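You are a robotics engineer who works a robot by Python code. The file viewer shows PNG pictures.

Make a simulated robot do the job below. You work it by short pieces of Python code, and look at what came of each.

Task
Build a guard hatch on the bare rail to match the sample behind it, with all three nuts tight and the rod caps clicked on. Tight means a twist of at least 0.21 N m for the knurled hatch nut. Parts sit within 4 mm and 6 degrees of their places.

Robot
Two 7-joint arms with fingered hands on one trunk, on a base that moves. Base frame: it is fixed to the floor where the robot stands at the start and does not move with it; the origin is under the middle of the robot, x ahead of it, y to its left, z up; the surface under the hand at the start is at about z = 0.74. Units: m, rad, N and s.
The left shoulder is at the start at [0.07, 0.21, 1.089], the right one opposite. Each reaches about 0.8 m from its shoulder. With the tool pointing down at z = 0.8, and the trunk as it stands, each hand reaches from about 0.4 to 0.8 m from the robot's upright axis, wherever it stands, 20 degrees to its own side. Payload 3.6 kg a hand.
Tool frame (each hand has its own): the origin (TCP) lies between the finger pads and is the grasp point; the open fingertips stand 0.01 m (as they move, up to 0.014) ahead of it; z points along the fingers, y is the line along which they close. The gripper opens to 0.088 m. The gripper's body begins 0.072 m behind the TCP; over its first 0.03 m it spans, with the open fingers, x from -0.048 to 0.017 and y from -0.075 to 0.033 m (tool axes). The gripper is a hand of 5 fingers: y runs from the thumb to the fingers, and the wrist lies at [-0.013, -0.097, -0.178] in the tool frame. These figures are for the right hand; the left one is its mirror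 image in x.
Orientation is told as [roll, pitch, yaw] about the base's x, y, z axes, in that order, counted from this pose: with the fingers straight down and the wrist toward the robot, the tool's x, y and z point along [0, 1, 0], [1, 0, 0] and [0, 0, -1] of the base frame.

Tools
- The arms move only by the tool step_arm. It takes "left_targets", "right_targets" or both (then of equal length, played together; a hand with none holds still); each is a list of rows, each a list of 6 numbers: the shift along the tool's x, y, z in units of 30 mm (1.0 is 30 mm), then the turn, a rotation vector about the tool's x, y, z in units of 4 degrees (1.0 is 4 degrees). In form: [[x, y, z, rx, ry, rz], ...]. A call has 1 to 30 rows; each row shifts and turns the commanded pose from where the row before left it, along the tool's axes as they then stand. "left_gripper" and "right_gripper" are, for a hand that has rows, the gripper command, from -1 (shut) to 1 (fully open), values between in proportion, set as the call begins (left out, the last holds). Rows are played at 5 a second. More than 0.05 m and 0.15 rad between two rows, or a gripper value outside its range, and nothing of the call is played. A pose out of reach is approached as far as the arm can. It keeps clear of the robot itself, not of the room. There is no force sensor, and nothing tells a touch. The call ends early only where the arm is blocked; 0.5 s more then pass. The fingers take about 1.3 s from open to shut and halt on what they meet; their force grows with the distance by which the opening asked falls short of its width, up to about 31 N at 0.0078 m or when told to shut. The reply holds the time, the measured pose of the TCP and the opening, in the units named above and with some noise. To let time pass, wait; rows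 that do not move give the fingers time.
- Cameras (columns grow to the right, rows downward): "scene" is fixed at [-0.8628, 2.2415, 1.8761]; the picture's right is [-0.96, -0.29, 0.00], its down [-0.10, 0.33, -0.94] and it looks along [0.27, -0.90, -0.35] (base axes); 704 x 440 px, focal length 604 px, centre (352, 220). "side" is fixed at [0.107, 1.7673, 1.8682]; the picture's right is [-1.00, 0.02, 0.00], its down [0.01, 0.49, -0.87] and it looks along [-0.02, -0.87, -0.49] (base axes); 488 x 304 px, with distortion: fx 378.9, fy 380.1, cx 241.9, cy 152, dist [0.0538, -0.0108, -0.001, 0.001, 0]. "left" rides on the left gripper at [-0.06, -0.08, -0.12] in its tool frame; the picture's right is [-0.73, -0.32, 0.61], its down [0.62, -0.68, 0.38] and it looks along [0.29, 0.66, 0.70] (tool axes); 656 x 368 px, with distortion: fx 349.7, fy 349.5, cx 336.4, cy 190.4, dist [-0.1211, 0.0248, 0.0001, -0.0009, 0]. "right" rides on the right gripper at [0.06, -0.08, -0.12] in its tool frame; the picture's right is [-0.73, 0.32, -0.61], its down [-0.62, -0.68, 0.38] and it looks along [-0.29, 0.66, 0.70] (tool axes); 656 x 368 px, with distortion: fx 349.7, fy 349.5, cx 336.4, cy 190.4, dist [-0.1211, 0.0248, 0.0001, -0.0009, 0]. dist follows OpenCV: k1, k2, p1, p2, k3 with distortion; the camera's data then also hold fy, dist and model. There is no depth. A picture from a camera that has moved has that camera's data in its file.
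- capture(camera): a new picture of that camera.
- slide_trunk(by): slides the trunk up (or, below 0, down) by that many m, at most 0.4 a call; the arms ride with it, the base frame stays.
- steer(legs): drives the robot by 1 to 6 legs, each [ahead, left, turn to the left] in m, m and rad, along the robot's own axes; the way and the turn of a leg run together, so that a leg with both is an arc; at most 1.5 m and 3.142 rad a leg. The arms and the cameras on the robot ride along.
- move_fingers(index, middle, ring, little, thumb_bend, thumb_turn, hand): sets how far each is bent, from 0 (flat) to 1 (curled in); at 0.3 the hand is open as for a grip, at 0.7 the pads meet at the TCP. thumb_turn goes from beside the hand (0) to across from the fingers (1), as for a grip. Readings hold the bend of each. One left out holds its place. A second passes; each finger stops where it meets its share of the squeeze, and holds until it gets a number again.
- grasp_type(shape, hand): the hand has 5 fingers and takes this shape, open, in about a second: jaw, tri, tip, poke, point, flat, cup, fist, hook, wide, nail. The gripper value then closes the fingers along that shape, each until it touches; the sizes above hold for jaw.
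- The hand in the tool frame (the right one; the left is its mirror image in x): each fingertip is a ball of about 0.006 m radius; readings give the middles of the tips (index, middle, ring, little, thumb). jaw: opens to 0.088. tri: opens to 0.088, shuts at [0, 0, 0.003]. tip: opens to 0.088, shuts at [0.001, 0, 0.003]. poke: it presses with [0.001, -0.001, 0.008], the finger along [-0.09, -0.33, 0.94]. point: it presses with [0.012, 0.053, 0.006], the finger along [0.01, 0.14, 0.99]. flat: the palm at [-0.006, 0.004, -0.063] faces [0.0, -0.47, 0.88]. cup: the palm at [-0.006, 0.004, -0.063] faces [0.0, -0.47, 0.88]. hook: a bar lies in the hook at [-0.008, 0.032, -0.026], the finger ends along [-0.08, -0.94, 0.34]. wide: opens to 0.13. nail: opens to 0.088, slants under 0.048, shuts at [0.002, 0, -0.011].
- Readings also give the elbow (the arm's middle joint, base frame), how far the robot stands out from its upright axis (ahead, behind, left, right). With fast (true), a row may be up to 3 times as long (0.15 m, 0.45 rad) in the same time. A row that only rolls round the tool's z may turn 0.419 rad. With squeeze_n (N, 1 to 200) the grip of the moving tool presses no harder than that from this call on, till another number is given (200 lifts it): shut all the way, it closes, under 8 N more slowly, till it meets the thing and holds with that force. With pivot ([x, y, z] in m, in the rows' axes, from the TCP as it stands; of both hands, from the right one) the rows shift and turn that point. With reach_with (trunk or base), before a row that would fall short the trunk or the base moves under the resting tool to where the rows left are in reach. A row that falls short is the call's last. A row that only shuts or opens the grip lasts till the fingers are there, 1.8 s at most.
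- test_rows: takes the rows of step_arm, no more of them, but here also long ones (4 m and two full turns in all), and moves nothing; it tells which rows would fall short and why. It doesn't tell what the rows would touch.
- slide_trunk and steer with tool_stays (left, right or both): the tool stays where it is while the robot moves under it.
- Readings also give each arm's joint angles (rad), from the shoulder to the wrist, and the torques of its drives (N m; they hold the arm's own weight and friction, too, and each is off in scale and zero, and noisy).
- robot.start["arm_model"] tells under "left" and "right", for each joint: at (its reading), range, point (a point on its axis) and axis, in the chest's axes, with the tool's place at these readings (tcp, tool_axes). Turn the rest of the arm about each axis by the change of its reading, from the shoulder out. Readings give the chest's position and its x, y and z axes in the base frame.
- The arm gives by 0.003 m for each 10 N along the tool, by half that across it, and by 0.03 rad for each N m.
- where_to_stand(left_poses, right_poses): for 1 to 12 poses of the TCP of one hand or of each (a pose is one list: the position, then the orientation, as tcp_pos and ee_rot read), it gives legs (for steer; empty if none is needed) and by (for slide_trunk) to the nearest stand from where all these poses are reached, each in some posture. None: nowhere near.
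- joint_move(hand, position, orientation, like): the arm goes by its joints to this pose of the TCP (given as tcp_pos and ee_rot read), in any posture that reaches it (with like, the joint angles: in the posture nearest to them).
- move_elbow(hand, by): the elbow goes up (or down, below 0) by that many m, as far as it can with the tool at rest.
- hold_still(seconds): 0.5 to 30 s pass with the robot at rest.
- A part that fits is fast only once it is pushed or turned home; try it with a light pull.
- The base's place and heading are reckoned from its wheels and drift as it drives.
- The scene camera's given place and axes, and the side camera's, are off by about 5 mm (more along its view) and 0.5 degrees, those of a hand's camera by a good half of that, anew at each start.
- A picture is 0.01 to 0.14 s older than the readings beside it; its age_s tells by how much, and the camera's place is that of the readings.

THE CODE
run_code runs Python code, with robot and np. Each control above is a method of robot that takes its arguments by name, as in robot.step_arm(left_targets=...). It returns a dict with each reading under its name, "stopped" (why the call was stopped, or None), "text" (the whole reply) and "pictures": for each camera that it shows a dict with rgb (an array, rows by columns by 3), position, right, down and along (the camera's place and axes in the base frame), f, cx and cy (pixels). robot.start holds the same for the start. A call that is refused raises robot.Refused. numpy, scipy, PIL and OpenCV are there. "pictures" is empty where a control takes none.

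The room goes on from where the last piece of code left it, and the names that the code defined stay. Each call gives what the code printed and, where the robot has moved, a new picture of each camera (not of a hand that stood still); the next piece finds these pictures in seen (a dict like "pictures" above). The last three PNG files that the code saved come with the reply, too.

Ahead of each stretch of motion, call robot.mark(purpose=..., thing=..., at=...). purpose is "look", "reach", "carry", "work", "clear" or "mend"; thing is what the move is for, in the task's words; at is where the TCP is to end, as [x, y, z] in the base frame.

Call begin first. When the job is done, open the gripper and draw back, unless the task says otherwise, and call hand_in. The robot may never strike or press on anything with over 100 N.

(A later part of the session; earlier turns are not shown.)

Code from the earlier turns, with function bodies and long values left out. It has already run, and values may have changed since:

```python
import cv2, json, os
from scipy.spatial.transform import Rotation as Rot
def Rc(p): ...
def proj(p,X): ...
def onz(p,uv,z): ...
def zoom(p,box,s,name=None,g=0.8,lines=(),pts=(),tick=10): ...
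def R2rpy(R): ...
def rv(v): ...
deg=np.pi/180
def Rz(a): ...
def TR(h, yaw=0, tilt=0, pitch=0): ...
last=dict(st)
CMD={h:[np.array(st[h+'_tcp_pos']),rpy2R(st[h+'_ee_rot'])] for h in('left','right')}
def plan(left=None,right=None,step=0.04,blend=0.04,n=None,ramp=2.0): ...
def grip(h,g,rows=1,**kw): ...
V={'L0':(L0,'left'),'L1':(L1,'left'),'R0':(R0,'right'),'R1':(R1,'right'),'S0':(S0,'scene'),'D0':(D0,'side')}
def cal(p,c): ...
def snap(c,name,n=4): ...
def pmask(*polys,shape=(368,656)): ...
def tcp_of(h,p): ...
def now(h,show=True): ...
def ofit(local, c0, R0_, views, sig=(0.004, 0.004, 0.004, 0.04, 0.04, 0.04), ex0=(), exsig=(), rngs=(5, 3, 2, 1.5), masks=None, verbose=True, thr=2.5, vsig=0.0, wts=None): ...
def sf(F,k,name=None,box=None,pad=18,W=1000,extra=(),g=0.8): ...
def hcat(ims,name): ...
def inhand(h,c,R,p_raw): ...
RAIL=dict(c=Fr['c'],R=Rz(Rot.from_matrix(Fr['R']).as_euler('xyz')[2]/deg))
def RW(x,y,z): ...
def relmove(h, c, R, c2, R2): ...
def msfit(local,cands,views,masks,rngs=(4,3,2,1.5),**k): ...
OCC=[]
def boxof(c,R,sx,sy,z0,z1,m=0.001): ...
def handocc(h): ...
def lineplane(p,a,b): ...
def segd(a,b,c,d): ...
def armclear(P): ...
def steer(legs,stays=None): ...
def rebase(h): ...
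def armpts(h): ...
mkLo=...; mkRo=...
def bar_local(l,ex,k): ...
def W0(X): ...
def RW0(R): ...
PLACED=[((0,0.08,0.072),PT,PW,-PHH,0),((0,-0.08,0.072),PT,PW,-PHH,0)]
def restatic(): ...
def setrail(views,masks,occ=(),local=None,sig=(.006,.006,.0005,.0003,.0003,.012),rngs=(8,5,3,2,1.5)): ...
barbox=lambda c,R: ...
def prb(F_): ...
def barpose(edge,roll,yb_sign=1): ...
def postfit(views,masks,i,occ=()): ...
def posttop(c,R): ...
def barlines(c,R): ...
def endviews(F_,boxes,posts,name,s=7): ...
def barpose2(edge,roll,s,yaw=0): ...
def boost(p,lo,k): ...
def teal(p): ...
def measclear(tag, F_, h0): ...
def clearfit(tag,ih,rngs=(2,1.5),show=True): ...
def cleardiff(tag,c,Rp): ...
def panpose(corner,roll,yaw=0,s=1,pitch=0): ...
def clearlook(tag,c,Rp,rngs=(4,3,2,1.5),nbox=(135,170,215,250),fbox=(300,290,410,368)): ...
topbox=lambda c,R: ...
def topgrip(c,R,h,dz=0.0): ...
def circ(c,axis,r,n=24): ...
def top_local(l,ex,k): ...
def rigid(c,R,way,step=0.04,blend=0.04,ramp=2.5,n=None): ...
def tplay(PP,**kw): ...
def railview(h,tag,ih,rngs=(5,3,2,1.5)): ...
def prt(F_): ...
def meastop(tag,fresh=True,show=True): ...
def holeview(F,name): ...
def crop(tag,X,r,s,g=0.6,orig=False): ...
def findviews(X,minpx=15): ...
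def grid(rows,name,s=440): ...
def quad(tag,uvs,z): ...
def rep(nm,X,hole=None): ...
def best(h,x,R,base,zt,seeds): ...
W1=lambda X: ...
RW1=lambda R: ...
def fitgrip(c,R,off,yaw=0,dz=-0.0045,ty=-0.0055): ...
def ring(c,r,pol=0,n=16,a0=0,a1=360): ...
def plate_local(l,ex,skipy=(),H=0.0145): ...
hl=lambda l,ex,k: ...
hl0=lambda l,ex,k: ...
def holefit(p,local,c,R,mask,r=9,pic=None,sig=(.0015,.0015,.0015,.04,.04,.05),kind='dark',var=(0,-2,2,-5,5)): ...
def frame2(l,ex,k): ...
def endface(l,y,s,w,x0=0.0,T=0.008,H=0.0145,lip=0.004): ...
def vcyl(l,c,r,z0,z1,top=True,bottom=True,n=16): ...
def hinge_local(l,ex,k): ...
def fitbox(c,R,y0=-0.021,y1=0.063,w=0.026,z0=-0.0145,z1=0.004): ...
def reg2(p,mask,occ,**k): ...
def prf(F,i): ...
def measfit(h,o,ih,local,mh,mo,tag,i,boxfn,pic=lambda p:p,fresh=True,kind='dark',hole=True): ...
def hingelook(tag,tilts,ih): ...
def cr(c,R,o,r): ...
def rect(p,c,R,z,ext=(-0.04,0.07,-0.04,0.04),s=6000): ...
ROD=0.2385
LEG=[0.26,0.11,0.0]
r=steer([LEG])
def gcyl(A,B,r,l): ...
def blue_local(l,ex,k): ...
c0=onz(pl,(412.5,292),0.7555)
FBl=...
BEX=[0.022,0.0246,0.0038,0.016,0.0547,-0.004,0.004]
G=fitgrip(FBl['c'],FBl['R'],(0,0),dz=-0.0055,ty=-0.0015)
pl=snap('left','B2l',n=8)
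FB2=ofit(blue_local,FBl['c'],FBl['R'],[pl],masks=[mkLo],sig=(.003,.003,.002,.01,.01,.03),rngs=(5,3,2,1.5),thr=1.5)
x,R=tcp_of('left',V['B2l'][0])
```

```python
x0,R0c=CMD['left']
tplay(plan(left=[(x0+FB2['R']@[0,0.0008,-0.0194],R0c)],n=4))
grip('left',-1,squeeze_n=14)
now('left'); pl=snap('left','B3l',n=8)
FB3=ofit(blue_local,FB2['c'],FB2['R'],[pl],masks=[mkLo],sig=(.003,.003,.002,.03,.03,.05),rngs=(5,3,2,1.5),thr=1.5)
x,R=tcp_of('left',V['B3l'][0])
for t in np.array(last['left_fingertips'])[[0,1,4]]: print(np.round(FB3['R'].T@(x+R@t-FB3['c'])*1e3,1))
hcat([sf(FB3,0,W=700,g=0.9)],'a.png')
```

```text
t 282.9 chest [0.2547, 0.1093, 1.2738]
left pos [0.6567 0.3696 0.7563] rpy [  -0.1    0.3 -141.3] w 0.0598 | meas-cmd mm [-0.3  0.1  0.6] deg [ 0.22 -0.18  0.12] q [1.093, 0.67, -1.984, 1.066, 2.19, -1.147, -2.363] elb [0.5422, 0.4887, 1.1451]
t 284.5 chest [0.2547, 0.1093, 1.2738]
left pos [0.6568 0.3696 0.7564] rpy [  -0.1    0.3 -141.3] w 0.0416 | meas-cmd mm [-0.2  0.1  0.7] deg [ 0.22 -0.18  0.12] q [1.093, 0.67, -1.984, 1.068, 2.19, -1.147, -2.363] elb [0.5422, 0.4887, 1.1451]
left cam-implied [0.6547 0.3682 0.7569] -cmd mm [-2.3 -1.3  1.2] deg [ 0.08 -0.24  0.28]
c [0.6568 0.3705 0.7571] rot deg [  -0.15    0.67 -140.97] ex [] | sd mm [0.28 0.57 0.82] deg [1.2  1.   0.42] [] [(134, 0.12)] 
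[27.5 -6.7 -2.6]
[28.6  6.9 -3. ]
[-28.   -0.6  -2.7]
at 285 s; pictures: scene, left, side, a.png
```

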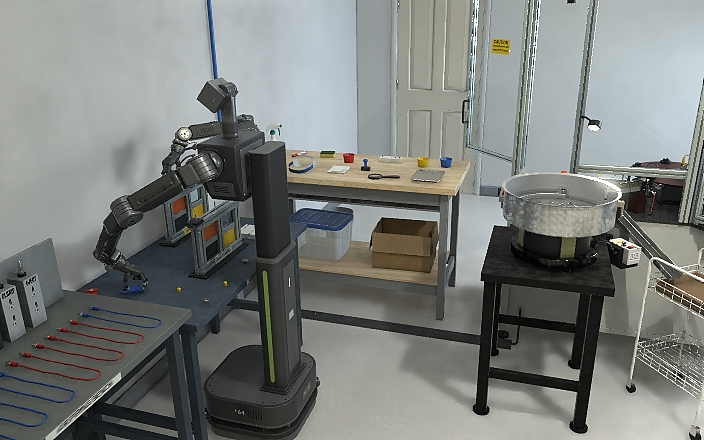

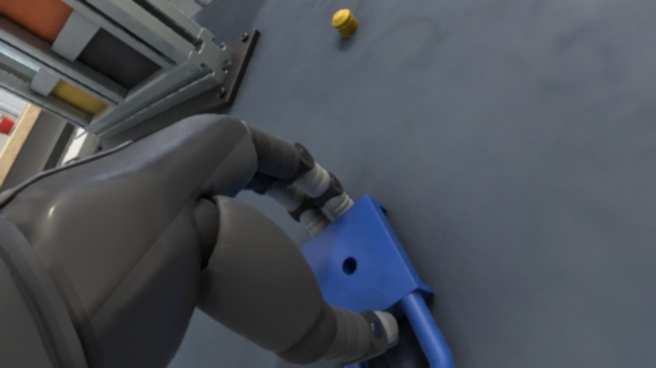

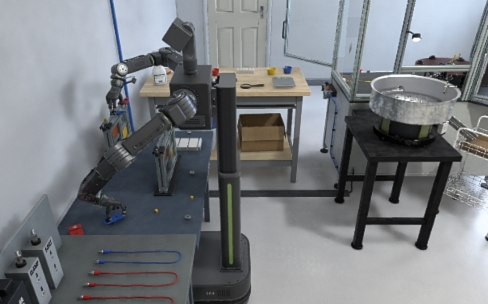

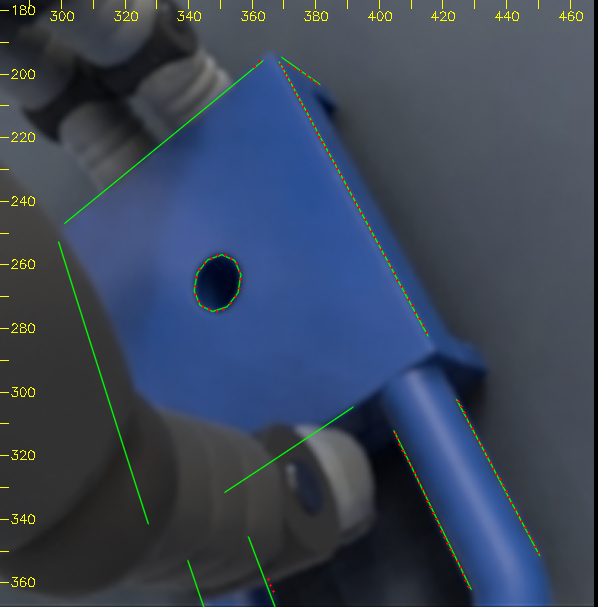

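```python
ihB=inhand('left',FB3['c'],FB3['R'],V['B3l'][0])
LEG=[-0.255,-0.15,0.0]
robot.mark(purpose='carry',thing='blue handle',at=[0.476,-0.008,1.0])
x0,R0c=CMD['left']
xt=RW(-0.012,0.02,0.288)-np.array([LEG[0],LEG[1],0])
tplay(plan(left=[(x0+[0,0,0.06],R0c),(np.array([0.69,0.31,0.95]),TR('left',-80)),(xt,TR('left',0))]))
pl=snap('left','B4l',n=6)
x,R=tcp_of('left',V['B4l'][0])
FB4=ofit(blue_local,x+R@ihB[0],R@ihB[1],[pl],masks=[mkLo],sig=(.002,.002,.002,.04,.04,.04),rngs=(5,3,2,1.5),thr=1.5)
ih2=inhand('left',FB4['c'],FB4['R'],V['B4l'][0]); print(ihB[0],ih2[0],np.round(Rot.from_matrix(ih2[1]@ihB[1].T).as_rotvec()/deg,1))
hcat([sf(FB4,0,W=700,g=0.9)],'a.png')
```

```text
t 290.5 chest [0.2555, 0.1079, 1.2708]
left pos [0.7189 0.1605 1.0776] rpy [0.  0.2 0. ] w 0.0413 | meas-cmd mm [ 0.  -2.   1.1] deg [0.   0.17 0.  ] q [1.868, 0.532, -1.934, 2.168, 0.997, -1.321, 1.763] elb [0.5914, 0.4532, 1.3434]
c [0.7153 0.158  1.0773] rot deg [ 1.8   0.18 -1.94] ex [] | sd mm [0.94 0.45 1.36] deg [2.05 1.87 0.61] [] [(93, 0.61)] 
[-0.0005 -0.0031 -0.0002] [-0.0018 -0.0036  0.0005] [-0.3  2.   2.1]
at 290 s; pictures: scene, left, side, a.png
```

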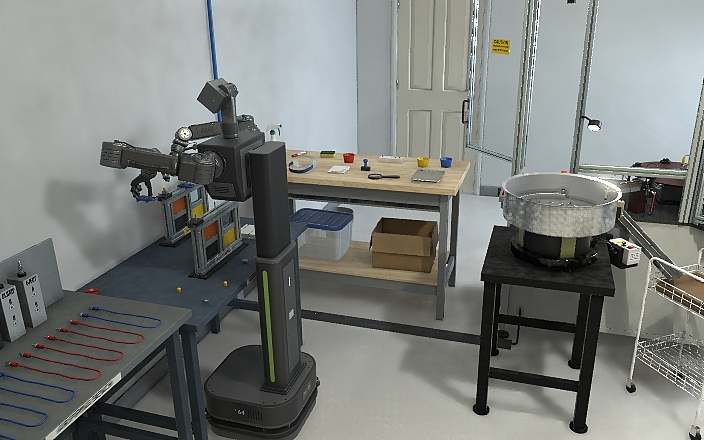

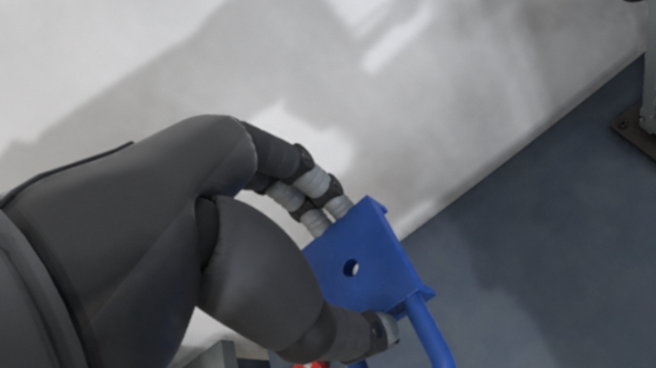

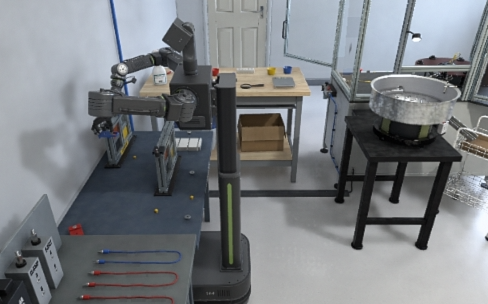

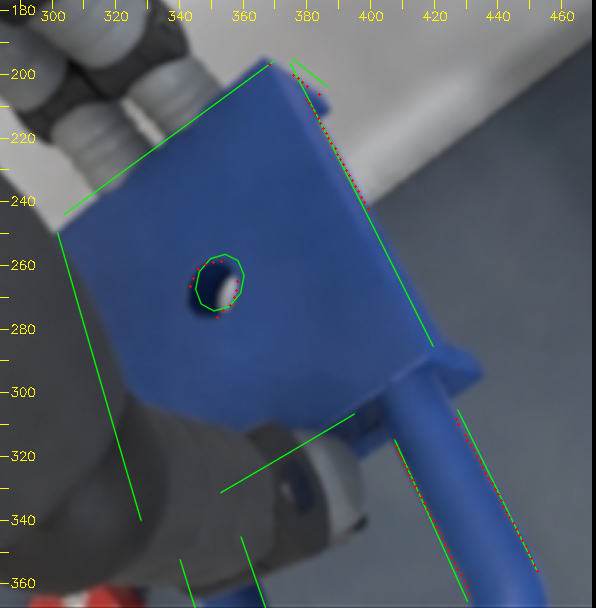

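```python
r=steer([LEG]); print(r.get('stopped'))
for h in CMD: CMD[h]=list(now(h,False))
pl=snap('left','B5l',n=8); p=snap('right','B5r',n=8)
print(PLACED.keys() if hasattr(PLACED,'keys') else len(PLACED))
```

```text
t 292.3 base [ 0.0059 -0.0398  0.    ] chest [0.0036, -0.046, 1.2712]
left pos [0.4706 0.0083 1.0781] rpy [ 0.1 -0.2 -0.2] w 0.0413 | meas-cmd mm [-5.1 -1.2  1.6] deg [ 0.06 -0.17 -0.06] q [1.866, 0.539, -1.936, 2.162, 0.997, -1.314, 1.754] elb [0.3449, 0.304, 1.3434]
right pos [ 0.466  -0.2221  1.099 ] rpy [-0.1 -0.2 75.3] w 0.0659 | meas-cmd mm [-6.2 -0.6  0.2] deg [ 0.28 -0.08 -0.  ] q [1.719, 1.101, -1.733, 1.944, 1.965, -0.96, -0.595] elb [0.2392, -0.5138, 1.2946]
None
7
at 292 s; pictures: scene, right, left, side
```

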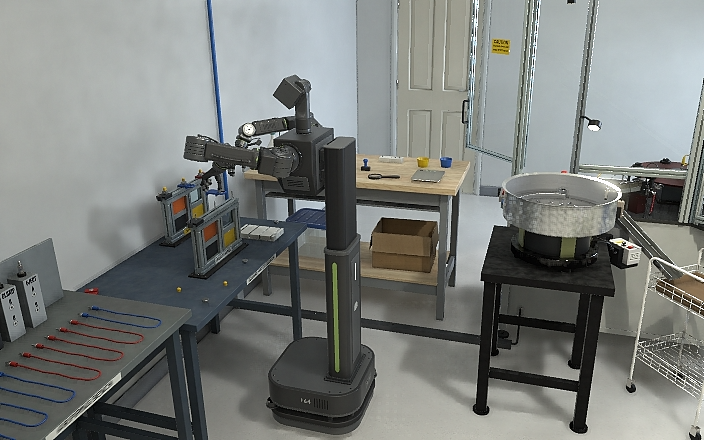

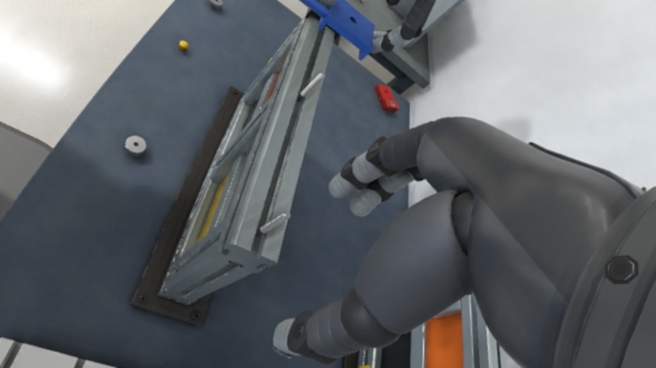

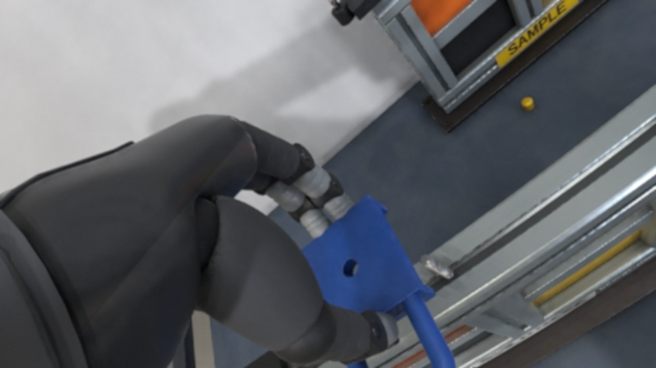

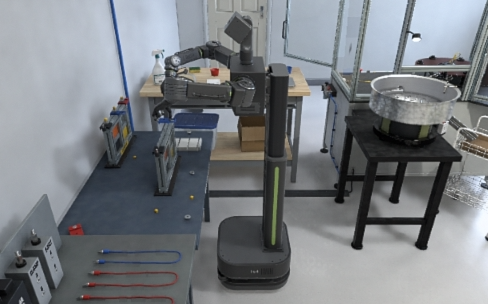

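```python
def mirror(m): 
    M=np.array([[-1,0,2*336.4],[0,1,0]],float); return cv2.warpAffine(m,M,(656,368),flags=cv2.INTER_NEAREST,borderMode=cv2.BORDER_REPLICATE)
mkLf=pmask([(0,200),(130,135),(195,108),(250,112),(312,142),(346,182),(360,203),(302,248),(322,298),(350,308),(392,306),(404,330),(400,352),(350,368),(0,368)])
RODZ={1:(0.213,0.235),0:(0.204,0.235),-1:(0.204,0.235)}
PLACED.append(((0,0.16+0.02,0.2088),0.025,0.041,-0.0145,0.004)); restatic()
pl=cal(*V['B5l']); p=cal(*V['B5r'])
x,R=tcp_of('left',V['B5l'][0])
def bluebox(c,R): return boxof(c+R@[-0.017,0,0],R,0.043,0.023,-0.0145,0.001,0.001)
old=dict(RAIL)
Fr=setrail([p,pl],[mkRo,mkLf],[bluebox(x+R@ihB[0],R@ihB[1])]+handocc('left')[:0],local=frame2)
print(RAIL['c'],old['c'])
hcat([sf(Fr,0,W=750),sf(Fr,1,W=750)],'a.png')
```

```text
c [ 0.4743 -0.0086  0.7889] rot deg [ 0.   -0.   -0.17] ex [] | sd mm [0.85 0.87 0.44] deg [0.02 0.02 0.04] [] [(733, 0.26), (636, 0.26)] ('voff', array([ 0.1,  0.7,  0.3, -0.3, -0.8,  2.1]))
[ 0.4743 -0.0086  0.7885] [ 0.4758 -0.0076  0.7885]
at 292 s; pictures: a.png
```

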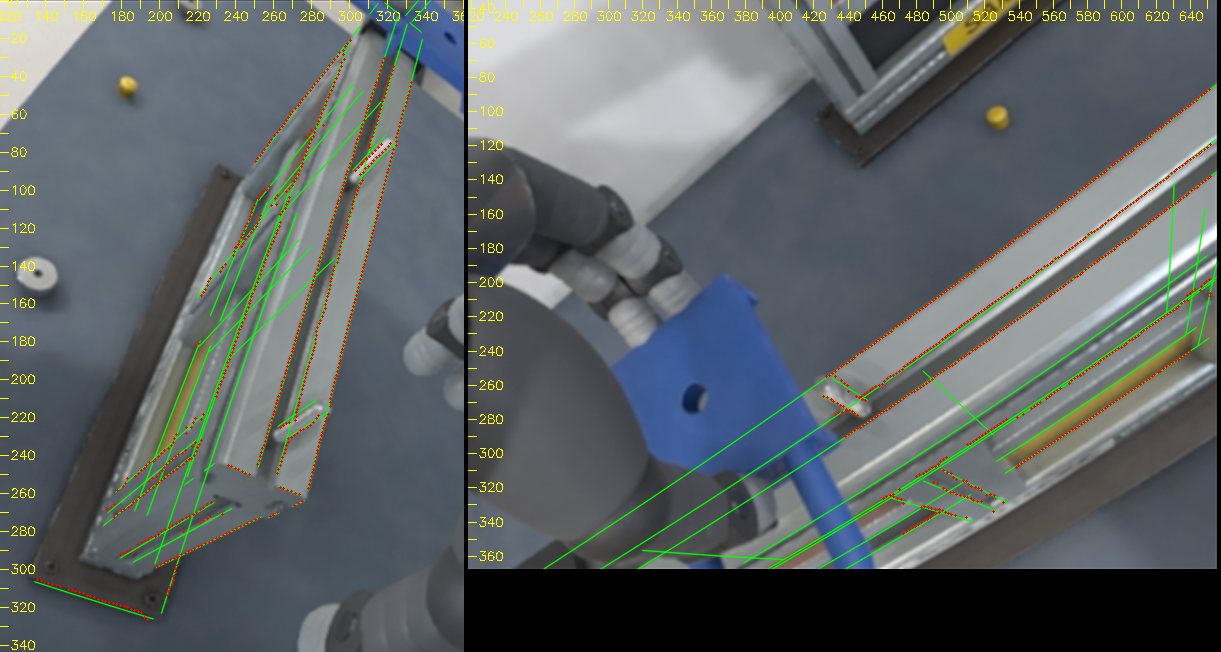

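```python
def mix(p,kind,k=2.0):
    im=p['rgb'].astype(np.float32)
    f={'red':im[...,0]-(im[...,1]+im[...,2])/2,'blue':im[...,2]-im[...,0],'yellow':(im[...,0]+im[...,1])/2-im[...,2]}[kind]
    ch=im[...,{'red':0,'blue':2,'yellow':0}[kind]]
    q=dict(p); q['rgb']=np.clip(np.dstack([40+k*f,ch*1.2,ch*1.2]),0,255).astype(np.uint8); return q
def fitlook(h,o,ih,local,boxfn,mh,mo,tag,i,pic,fresh=True,tilts=(0,),show=True):
    if fresh:
        now(h); snap(h,tag+h[0],n=8)
        if o: snap(o,tag+o[0],n=8)
    p=cal(*V[tag+h[0]]); x,R=tcp_of(h,V[tag+h[0]][0]); c,Rf=x+R@ih[0],R@ih[1]
    cs=[]
    pv=x+R@[0,0,0.003]
    for a in tilts:
        Q=rv(R[:,1]*a*deg); cs.append((pv+Q@(c-pv),Q@Rf))
    F0=msfit(local,cs,[pic(p)],[mh],sig=(.0012,.0012,.0012,.04,.04,.04),rngs=(5,3,2,1.5),thr=1.5)
    bx=boxfn(F0['c'],F0['R']); q,Fr=reg2(p,mh,[bx]); dR=Rc(q).T@Rc(p)
    F=dict(c=q['position']+dR@(F0['c']-p['position']),R=dR@F0['R'],voff=np.zeros((1,3))); prf(F,i); ims=[sf(F0,0,W=520,g=1.0)]
    if o:
        q2,_=reg2(cal(*V[tag+o[0]]),mo,[bx]+handocc(h))
        OCC[:]=[]
        F=ofit(local,F['c'],F['R'],[pic(q),pic(q2)],masks=[mh,mo],sig=(.002,.002,.002,.03,.03,.03),vsig=0.0005,rngs=(4,3,2,1.5),thr=1.5,verbose=False); prf(F,i)
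        ims=[sf(F,0,W=520,g=1.0),sf(F,1,W=560,g=1.0,pad=25)]
    uv=proj(q,F['c'])[0]; tip=[circ3(RW(0,0.16*i,ROD),0.0021),circ3(RW(0,0.16*i,ROD-0.001),0.003)]
    ims.append(zoom(q,(uv[0]-20,uv[1]-20,uv[0]+25,uv[1]+20),10,lines=tip)); hcat(ims,'a.png'); F['q']=q
    if o: F['q2']=q2
    print('rod tip in part frame',np.round(F['R'].T@(RW(0,0.16*i,ROD)-F['c'])*1e3,1))
    ih2=inhand(h,p['position']+dR.T@(F['c']+F['voff'][0]-q['position']),dR.T@F['R'],V[tag+h[0]][0]); print('in hand',np.round(ih2[0]*1e3,1),'change deg',np.round(Rot.from_matrix(ih2[1]@ih[1].T).as_rotvec()/deg,1))
    return F,ih2
def circ3(c,r,R=np.eye(3)): return np.array([np.array(c)+R@[r*np.cos(a),r*np.sin(a),0] for a in np.linspace(0,2*np.pi,21)])
pb=lambda p:mix(p,'blue')
FB5,ihB5=fitlook('left','right',ihB,blue_local,bluebox,mkLf,mkRo,'B5',0,pb,fresh=False,tilts=(0,-3,3))
```

```text
scores [54, 81, 53]
c [ 0.4739 -0.0097  0.7922] rot deg [-0.02 -0.1  -0.25] ex [] | sd mm [0.21 0.36 0.62] deg [0.08 0.05 0.06] [] [(629, 0.2)] 
hole top [ -6.7  18.  286.2] hole bottom [ -6.5  17.7 278.2] rot [-2.04 -1.37  0.33]
c [ 0.4744 -0.0073  0.7885] rot deg [ 0.06  0.04 -0.09] ex [] | sd mm [0.27 0.45 0.71] deg [0.07 0.07 0.05] [] [(738, 0.27)] 
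hole top [ -7.9  17.6 288.8] hole bottom [ -7.9  17.4 280.8] rot [-1.44 -0.22  0.5 ]
rod tip in part frame [  7.6 -16.4 -50.8]
in hand [-0.8 -4.8 -1.1] change deg [-0.6 -1.3 -0.2]
at 292 s; pictures: a.png
```

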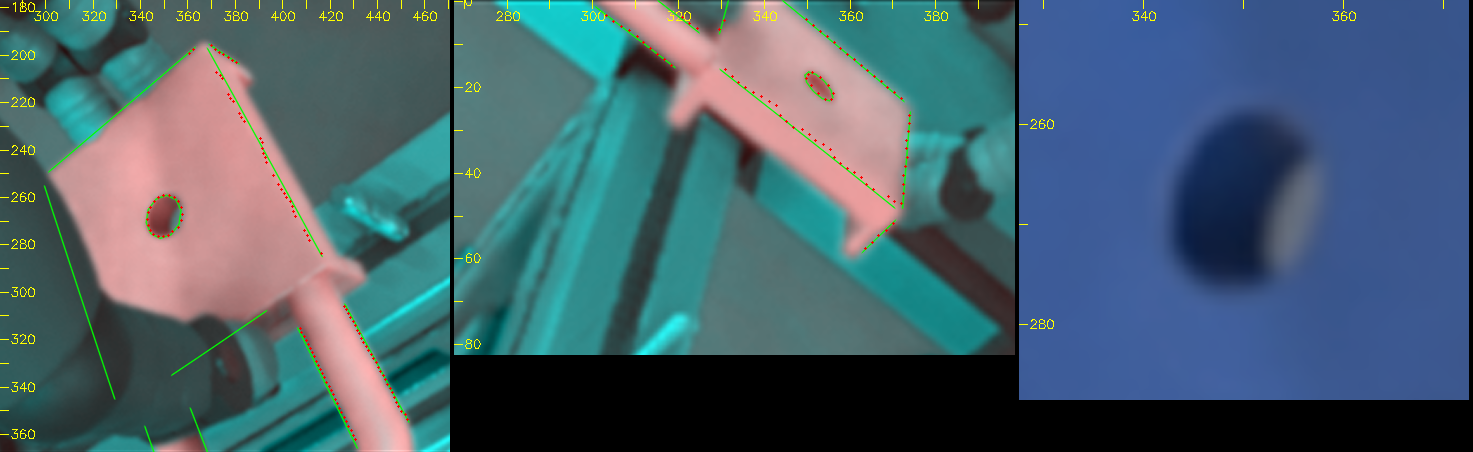

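```python
def uprof(l,y,s,w,H=0.0145,t=0.008,wi=0.0209):
    if (l[1]-y)*s<0: return []
    sg=[([-wi+.001,y,-t],[wi-.001,y,-t],0)]
    for e in(1,-1):
        sg+=[([e*w,y,-.001],[e*w,y,-H+.001],0)]
        if (l[0]-e*wi)*e>0: sg+=[([e*wi,y,-t-.001],[e*wi,y,-H+.001],0)]
        sg+=[([e*(wi+.0006),y,-H],[e*(w-.0006),y,-H],0)]
    return sg
def blue_local(l,ex,k):
    hy,w,rh,by,bx,bz,br=ex if len(ex) else BEX
    sg=[([w,-hy+.002,0],[w,hy-.002,0],0),([-w,-0.010,0],[-w,0.010,0],0)]+ring([0,0,0],rh,n=10)
    for s in(1,-1):
        sg+=[([-w+.002,s*hy,0],[w-.002,s*hy,0],0)]+uprof(l,s*hy,s,w)
        sg+=gcyl([-w-0.006,s*by,bz],[-bx+0.007,s*by,bz],br,l)
    return sg+gcyl([-bx,-by+0.007,bz],[-bx,by-0.007,bz],br,l)
mkLf=pmask([(0,200),(130,135),(195,108),(250,112),(312,142),(346,182),(354,200),(298,244),(322,296),(350,308),(392,306),(404,330),(400,352),(350,368),(0,368)])
FB5,ihB5=fitlook('left','right',ihB5,blue_local,bluebox,mkLf,mkRo,'B5',0,pb,fresh=False,tilts=(0,-2,2))
```

```text
scores [144, 144, 144]
c [ 0.4739 -0.0097  0.7922] rot deg [-0.02 -0.1  -0.25] ex [] | sd mm [0.21 0.36 0.62] deg [0.08 0.05 0.06] [] [(629, 0.2)] 
hole top [ -7.3  17.7 286.8] hole bottom [ -7.2  17.5 278.8] rot [-1.76 -0.8   0.41]
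c [ 0.4744 -0.0074  0.7886] rot deg [ 0.06  0.03 -0.09] ex [] | sd mm [0.27 0.45 0.71] deg [0.07 0.07 0.05] [] [(741, 0.27)] 
hole top [ -8.   17.8 288.7] hole bottom [ -7.9  17.5 280.7] rot [-1.88 -0.21  0.6 ]
rod tip in part frame [  7.6 -16.2 -50.8]
in hand [-0.6 -4.8 -0.8] change deg [-0.  -0.4 -0.1]
at 292 s; pictures: a.png
```

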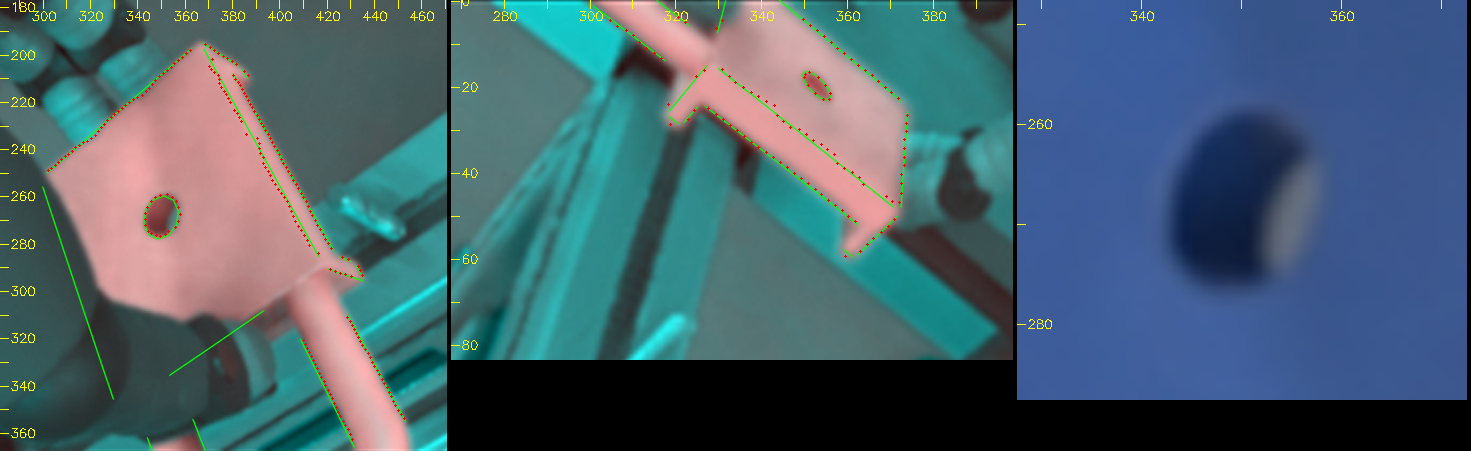

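```python
F=FB5
tg=relmove('left',F['c'],F['R'],RW(0,0,0.2525),RAIL['R']); print(tg[0],np.round(np.array(R2rpy(tg[1]))/deg,1))
tplay(plan(left=[(tg[0]+[0,0,0.012],tg[1]),tg],n=5,blend=0.01)); tqL=np.array(last['left_joint torques']); print(tqL)
FB6,ihB=fitlook('left','right',ihB5,blue_local,bluebox,mkLf,mkRo,'B6',0,pb,tilts=(0,-2,2))
```

```text
[ 0.4782 -0.0096  1.0431] [ 2.   0.1 -0.8]
t 293.8 chest [0.0082, -0.0432, 1.2718]
left pos [ 0.4818 -0.0085  1.0411] rpy [ 2.   0.  -0.9] w 0.0413 | meas-cmd mm [ 3.6  1.1 -2. ] deg [ 0.04 -0.1  -0.06] q [1.885, 0.394, -2.073, 2.082, 0.962, -1.234, 1.845] elb [0.3573, 0.2644, 1.3493]
[17.74  1.14  5.68 -0.53 -0.4  -0.2   0.08]
left cam-implied [ 0.4811 -0.0088  1.0423] -cmd mm [ 2.9  0.8 -0.8] deg [ 0.1  -0.05 -0.06]
scores [143, 141, 141]
c [ 0.4741 -0.0119  0.7917] rot deg [-0.   -0.13 -0.16] ex [] | sd mm [0.18 0.36 0.41] deg [0.08 0.05 0.06] [] [(647, 0.18)] 
hole top [  3.5   2.9 250.3] hole bottom [  3.6   3.  242.3] rot [ 0.65 -0.35 -0.28]
c [ 0.4753 -0.0061  0.79  ] rot deg [-0.    0.02 -0.15] ex [] | sd mm [0.3  0.56 0.86] deg [0.08 0.07 0.06] [] [(542, 0.33)] 
hole top [  3.3   3.1 250.7] hole bottom [  3.3   3.2 242.7] rot [ 0.6  -0.16 -0.24]
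rod tip in part frame [ -3.3  -3.2 -12.2]
in hand [-0.3 -4.1  0.1] change deg [-0.1  0.5  0.1]
at 294 s; pictures: scene, left, side, a.png
```

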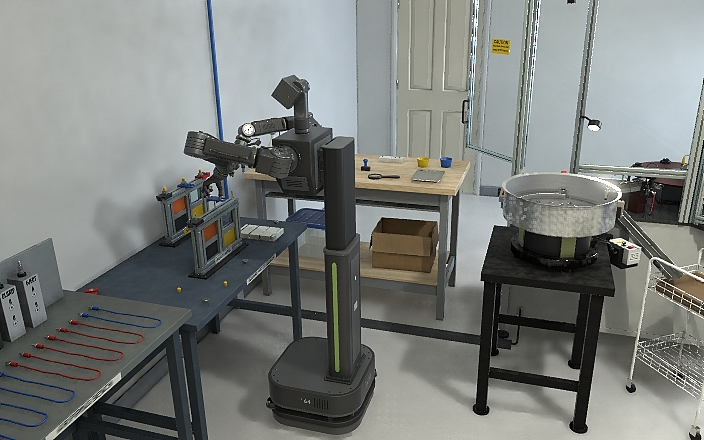

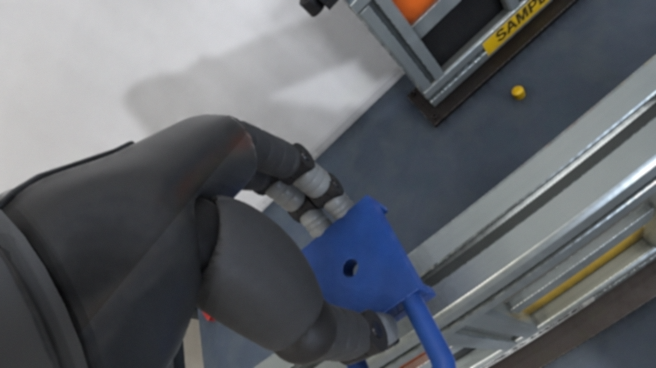

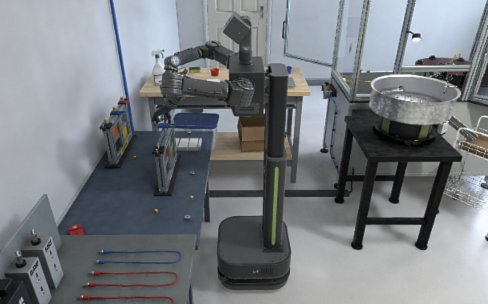

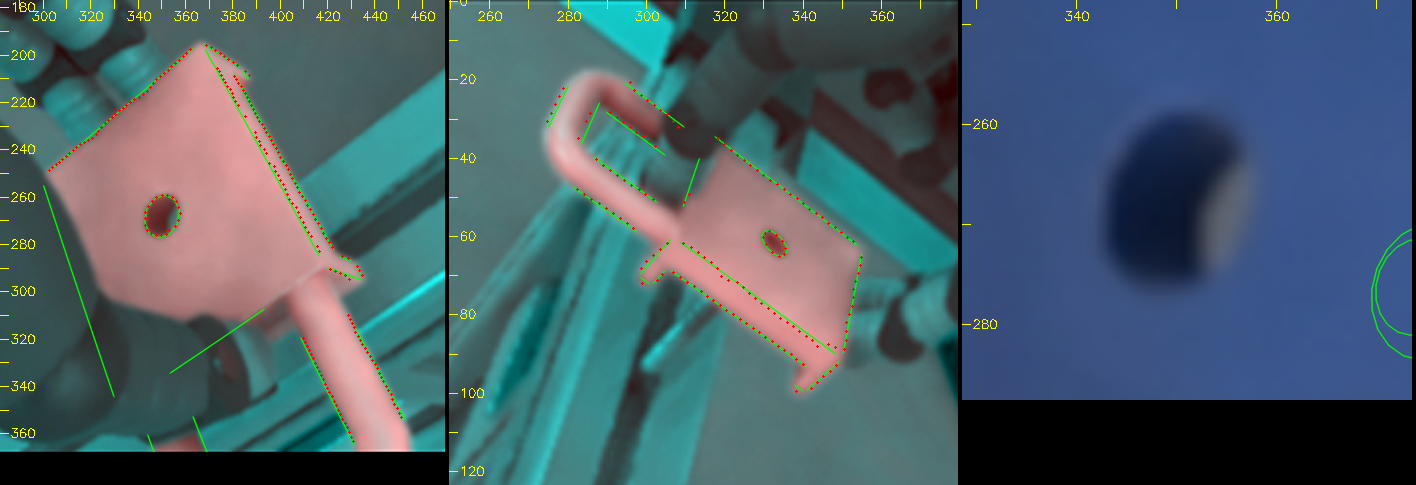

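```python
F=FB6
tg=relmove('left',F['c'],F['R'],RW(0,0,0.2495),RAIL['R']); print(tg[0]-CMD['left'][0])
tplay(plan(left=[tg],n=2)); print(last['left_joint torques'])
FB7,ihB=fitlook('left','right',ihB,blue_local,bluebox,mkLf,mkRo,'B7',0,pb,tilts=(0,))
```

```text
[-0.0032 -0.003  -0.0012]
t 294.6 chest [0.008, -0.0433, 1.2718]
left pos [ 0.4754 -0.0102  1.0404] rpy [ 1.4  0.3 -0.5] w 0.0413 | meas-cmd mm [ 0.4  2.4 -1.5] deg [0.07 0.09 0.1 ] q [1.876, 0.389, -2.068, 2.087, 0.962, -1.241, 1.866] elb [0.3594, 0.2625, 1.3485]
[17.36, 0.07, 5.86, -0.41, -0.34, -0.2, 0.09]
left cam-implied [ 0.4751 -0.0107  1.039 ] -cmd mm [ 0.1  1.9 -2.8] deg [-0.04  0.19  0.12]
scores [152]
c [ 0.4723 -0.0107  0.7895] rot deg [ 0.   -0.07 -0.19] ex [] | sd mm [0.19 0.38 0.48] deg [0.08 0.05 0.06] [] [(588, 0.19)] 
hole top [ -0.8  -0.1 248.7] hole bottom [ -0.7  -0.1 240.7] rot [ 0.19 -0.63  0.1 ]
c [ 0.4753 -0.0061  0.7902] rot deg [-0.    0.02 -0.15] ex [] | sd mm [0.3  0.55 0.84] deg [0.08 0.07 0.06] [] [(536, 0.34)] 
hole top [ -1.1  -0.1 249.2] hole bottom [ -1.1  -0.1 241.2] rot [ 0.19 -0.22  0.2 ]
rod tip in part frame [  1.1   0.1 -10.7]
in hand [-0.3 -4.1  0.4] change deg [-0.4  0.3 -0. ]
at 295 s; pictures: scene, left, side, a.png
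```

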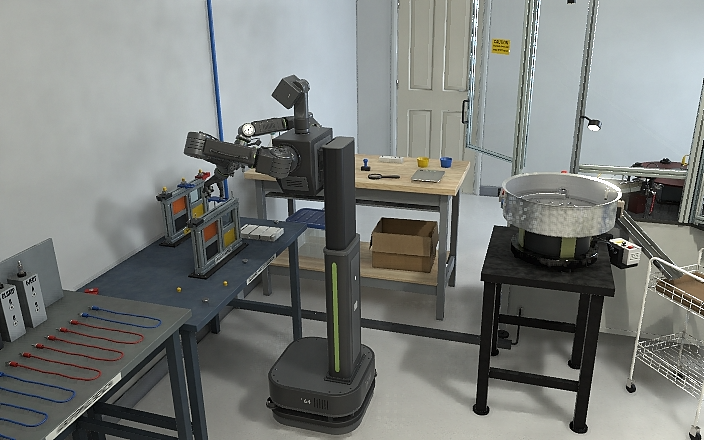

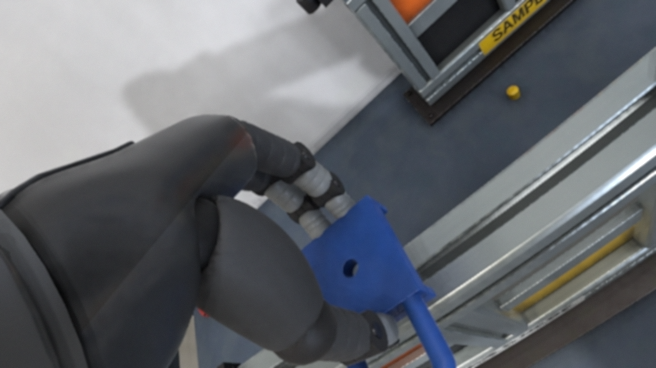

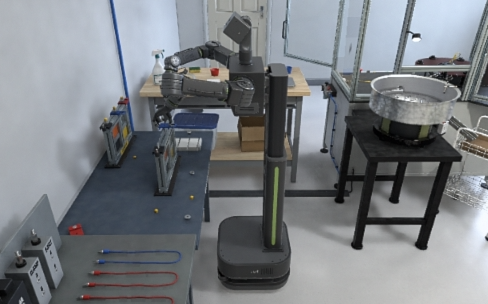

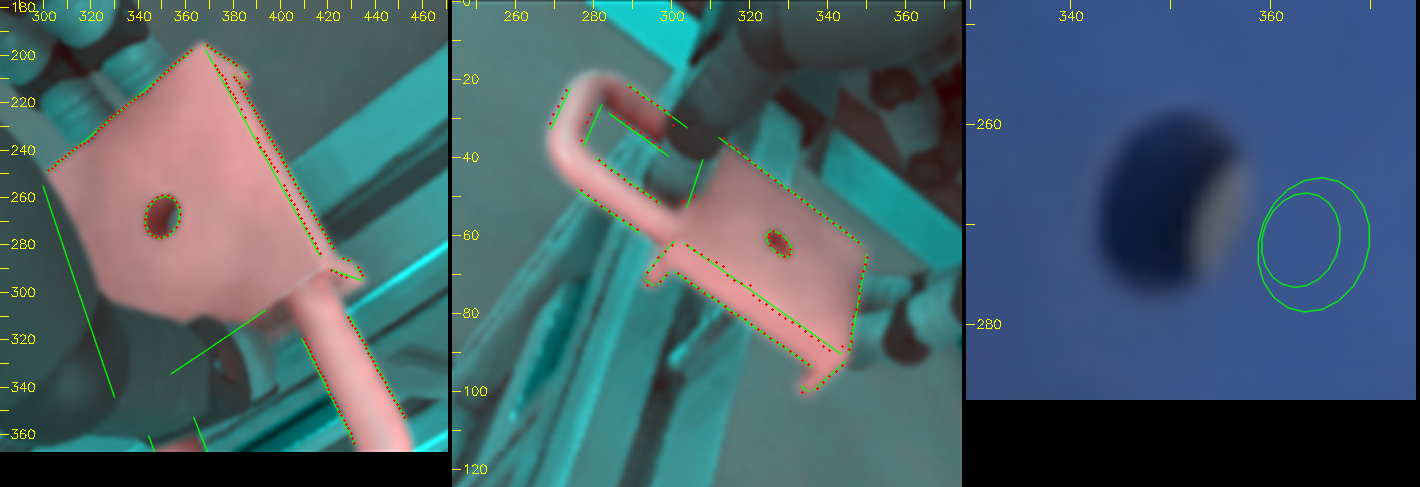

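```python
ims=[]
for q in (FB5['q'],FB5['q2']):
    uv=proj(q,RW(0,0,ROD))[0]
    ims.append(zoom(q,(uv[0]-18,uv[1]-14,uv[0]+24,uv[1]+24),14,lines=[circ3(RW(0,0,ROD),0.0021),circ3(RW(0,0,0.2008),0.003)]))
hcat(ims,'a.png')
```

```text
at 295 s; pictures: a.png
```

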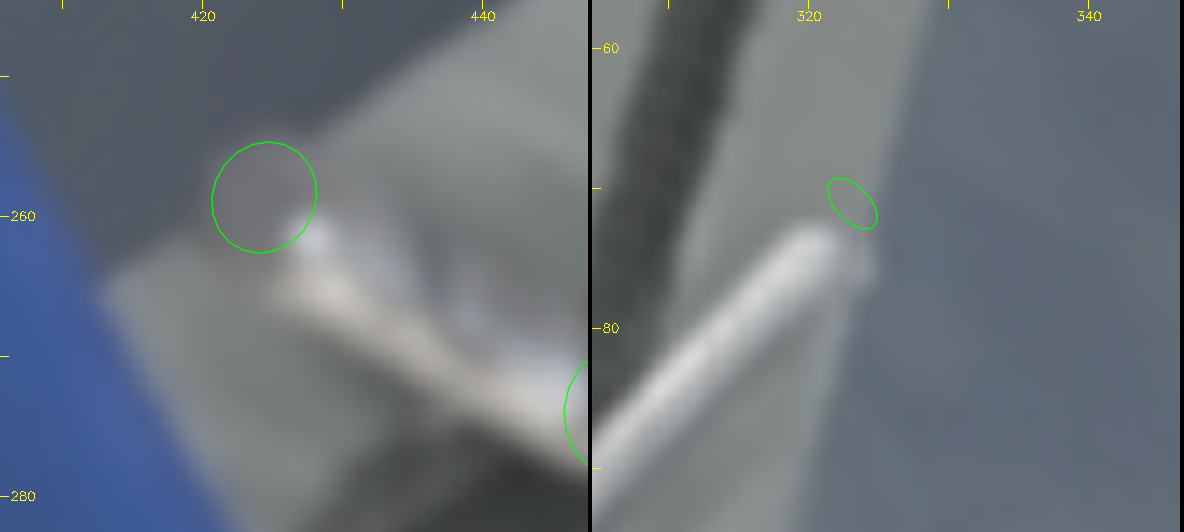

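```python
F=FB7
tg=relmove('left',F['c'],F['R'],RW(-0.0002,0,0.2425),RAIL['R']); print(tg[0]-CMD['left'][0])
tplay(plan(left=[tg],n=3)); print(last['left_joint torques'])
FB8,ihB=fitlook('left','right',ihB,blue_local,bluebox,mkLf,mkRo,'B8',0,pb,tilts=(0,-4,4))
```

```text
[ 0.0009  0.0001 -0.0067]
t 295.5 chest [0.008, -0.0433, 1.2718]
left pos [ 0.4789 -0.011   1.0343] rpy [ 1.4  0.3 -0.5] w 0.0413 | meas-cmd mm [ 3.   1.5 -0.9] deg [ 0.25 -0.13  0.3 ] q [1.864, 0.386, -2.073, 2.075, 0.948, -1.236, 1.866] elb [0.3603, 0.2624, 1.3423]
[17.66, 0.25, 5.68, -1.03, -0.35, -0.13, 0.05]
left cam-implied [ 0.4778 -0.0117  1.0349] -cmd mm [ 1.9  0.8 -0.3] deg [ 0.32 -0.16  0.4 ]
scores [155, 149, 157]
c [ 0.4735 -0.0111  0.7903] rot deg [-0.   -0.14 -0.17] ex [] | sd mm [0.19 0.4  0.45] deg [0.08 0.05 0.06] [] [(596, 0.19)] 
hole top [  1.1  -0.7 243.8] hole bottom [  1.2  -0.6 235.8] rot [ 1.02 -0.5   0.19]
c [ 0.4754 -0.0061  0.7901] rot deg [-0.    0.02 -0.16] ex [] | sd mm [0.3  0.55 0.85] deg [0.08 0.07 0.06] [] [(517, 0.33)] 
hole top [  0.7  -0.7 244.3] hole bottom [  0.7  -0.7 236.3] rot [ 0.33 -0.13  0.27]
rod tip in part frame [-0.7  0.7 -5.8]
in hand [-0.3 -4.1  0.4] change deg [ 0.1 -0.  -0. ]
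at 295 s; pictures: scene, left, side, a.png
```

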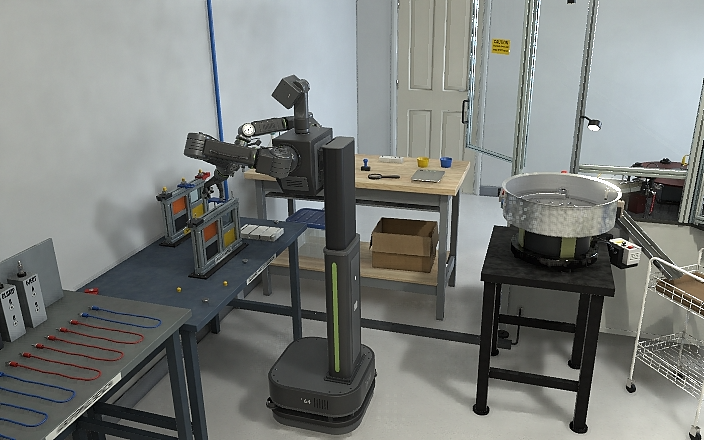

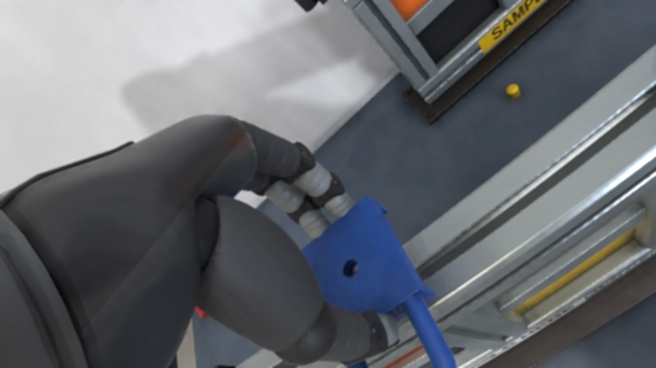

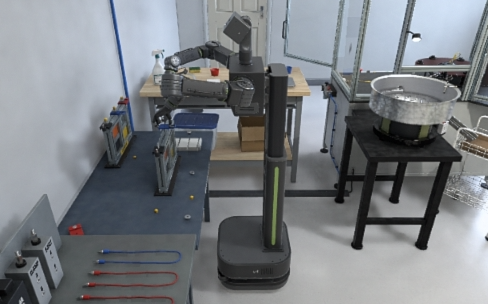

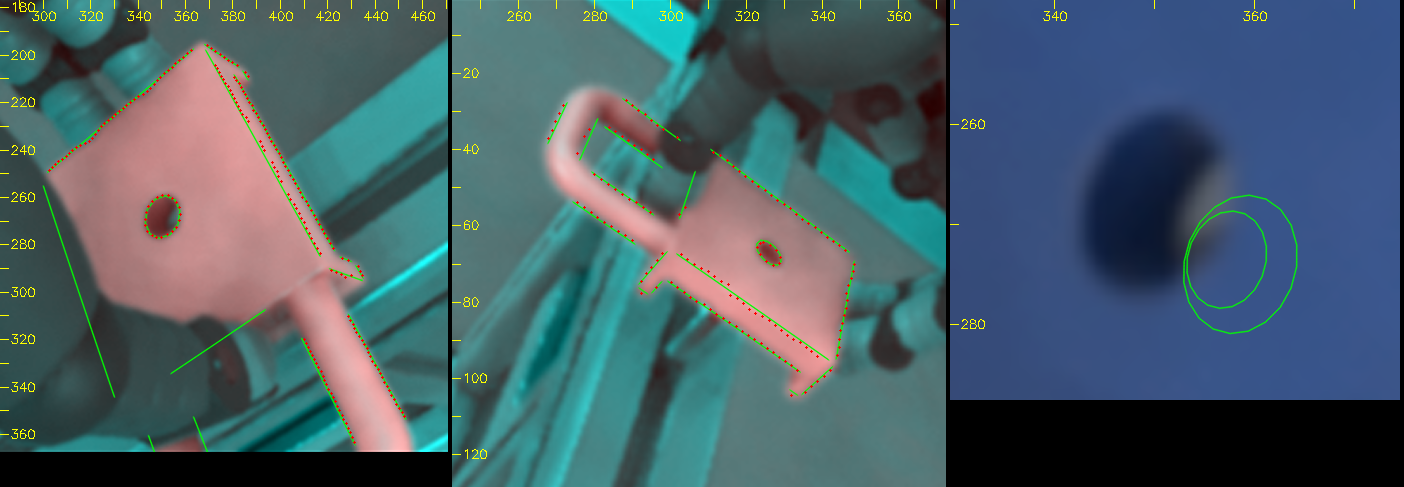

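```python
F=FB8
tg=relmove('left',F['c'],F['R'],RW(0.0001,-0.0002,0.2145),RAIL['R']); print(tg[0]-CMD['left'][0])
tplay(plan(left=[tg],n=7)); print(last['left_joint torques'])
FB9,ihB=fitlook('left','right',ihB,blue_local,bluebox,mkLf,mkRo,'B9',0,pb,tilts=(0,-4,4))
```

```text
[-0.0006  0.0005 -0.0298]
t 297.4 chest [0.0062, -0.0427, 1.2725]
left pos [ 0.4771 -0.0115  1.0109] rpy [ 0.7  0.5 -0.8] w 0.0355 | meas-cmd mm [1.8 0.4 5.5] deg [-0.1  -0.14  0.24] q [1.813, 0.377, -2.112, 2.056, 0.878, -1.201, 1.897] elb [0.3665, 0.2598, 1.3279]
[10.33, -0.21, 1.57, 0.07, 0.52, 0.29, -0.06]
left cam-implied [ 0.4775 -0.0105  1.0094] -cmd mm [2.2 1.5 4. ] deg [-0.03 -0.01  0.14]
scores [16, 17, 16]
c [ 0.4745 -0.0101  0.7881] rot deg [-0.01 -0.07 -0.17] ex [] | sd mm [0.17 0.36 0.37] deg [0.07 0.04 0.06] [] [(667, 0.22)] 
hole top [ -0.6  -0.1 221.1] hole bottom [ -0.7  -0.7 213.1] rot [-4.33  0.76  0.6 ]
c [ 0.4767 -0.007   0.789 ] rot deg [ 0.05  0.   -0.13] ex [] | sd mm [0.36 0.47 0.93] deg [0.08 0.07 0.07] [] [(499, 0.31)] 
hole top [  0.4   0.1 218.8] hole bottom [  0.1  -0.6 210.8] rot [-4.99  2.07  0.36]
rod tip in part frame [-1.1 -1.8 19.6]
in hand [ 0.6 -2.9  2.5] change deg [ 1.9 -4.7 -0.6]
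at 297 s; pictures: scene, left, side, a.png
```

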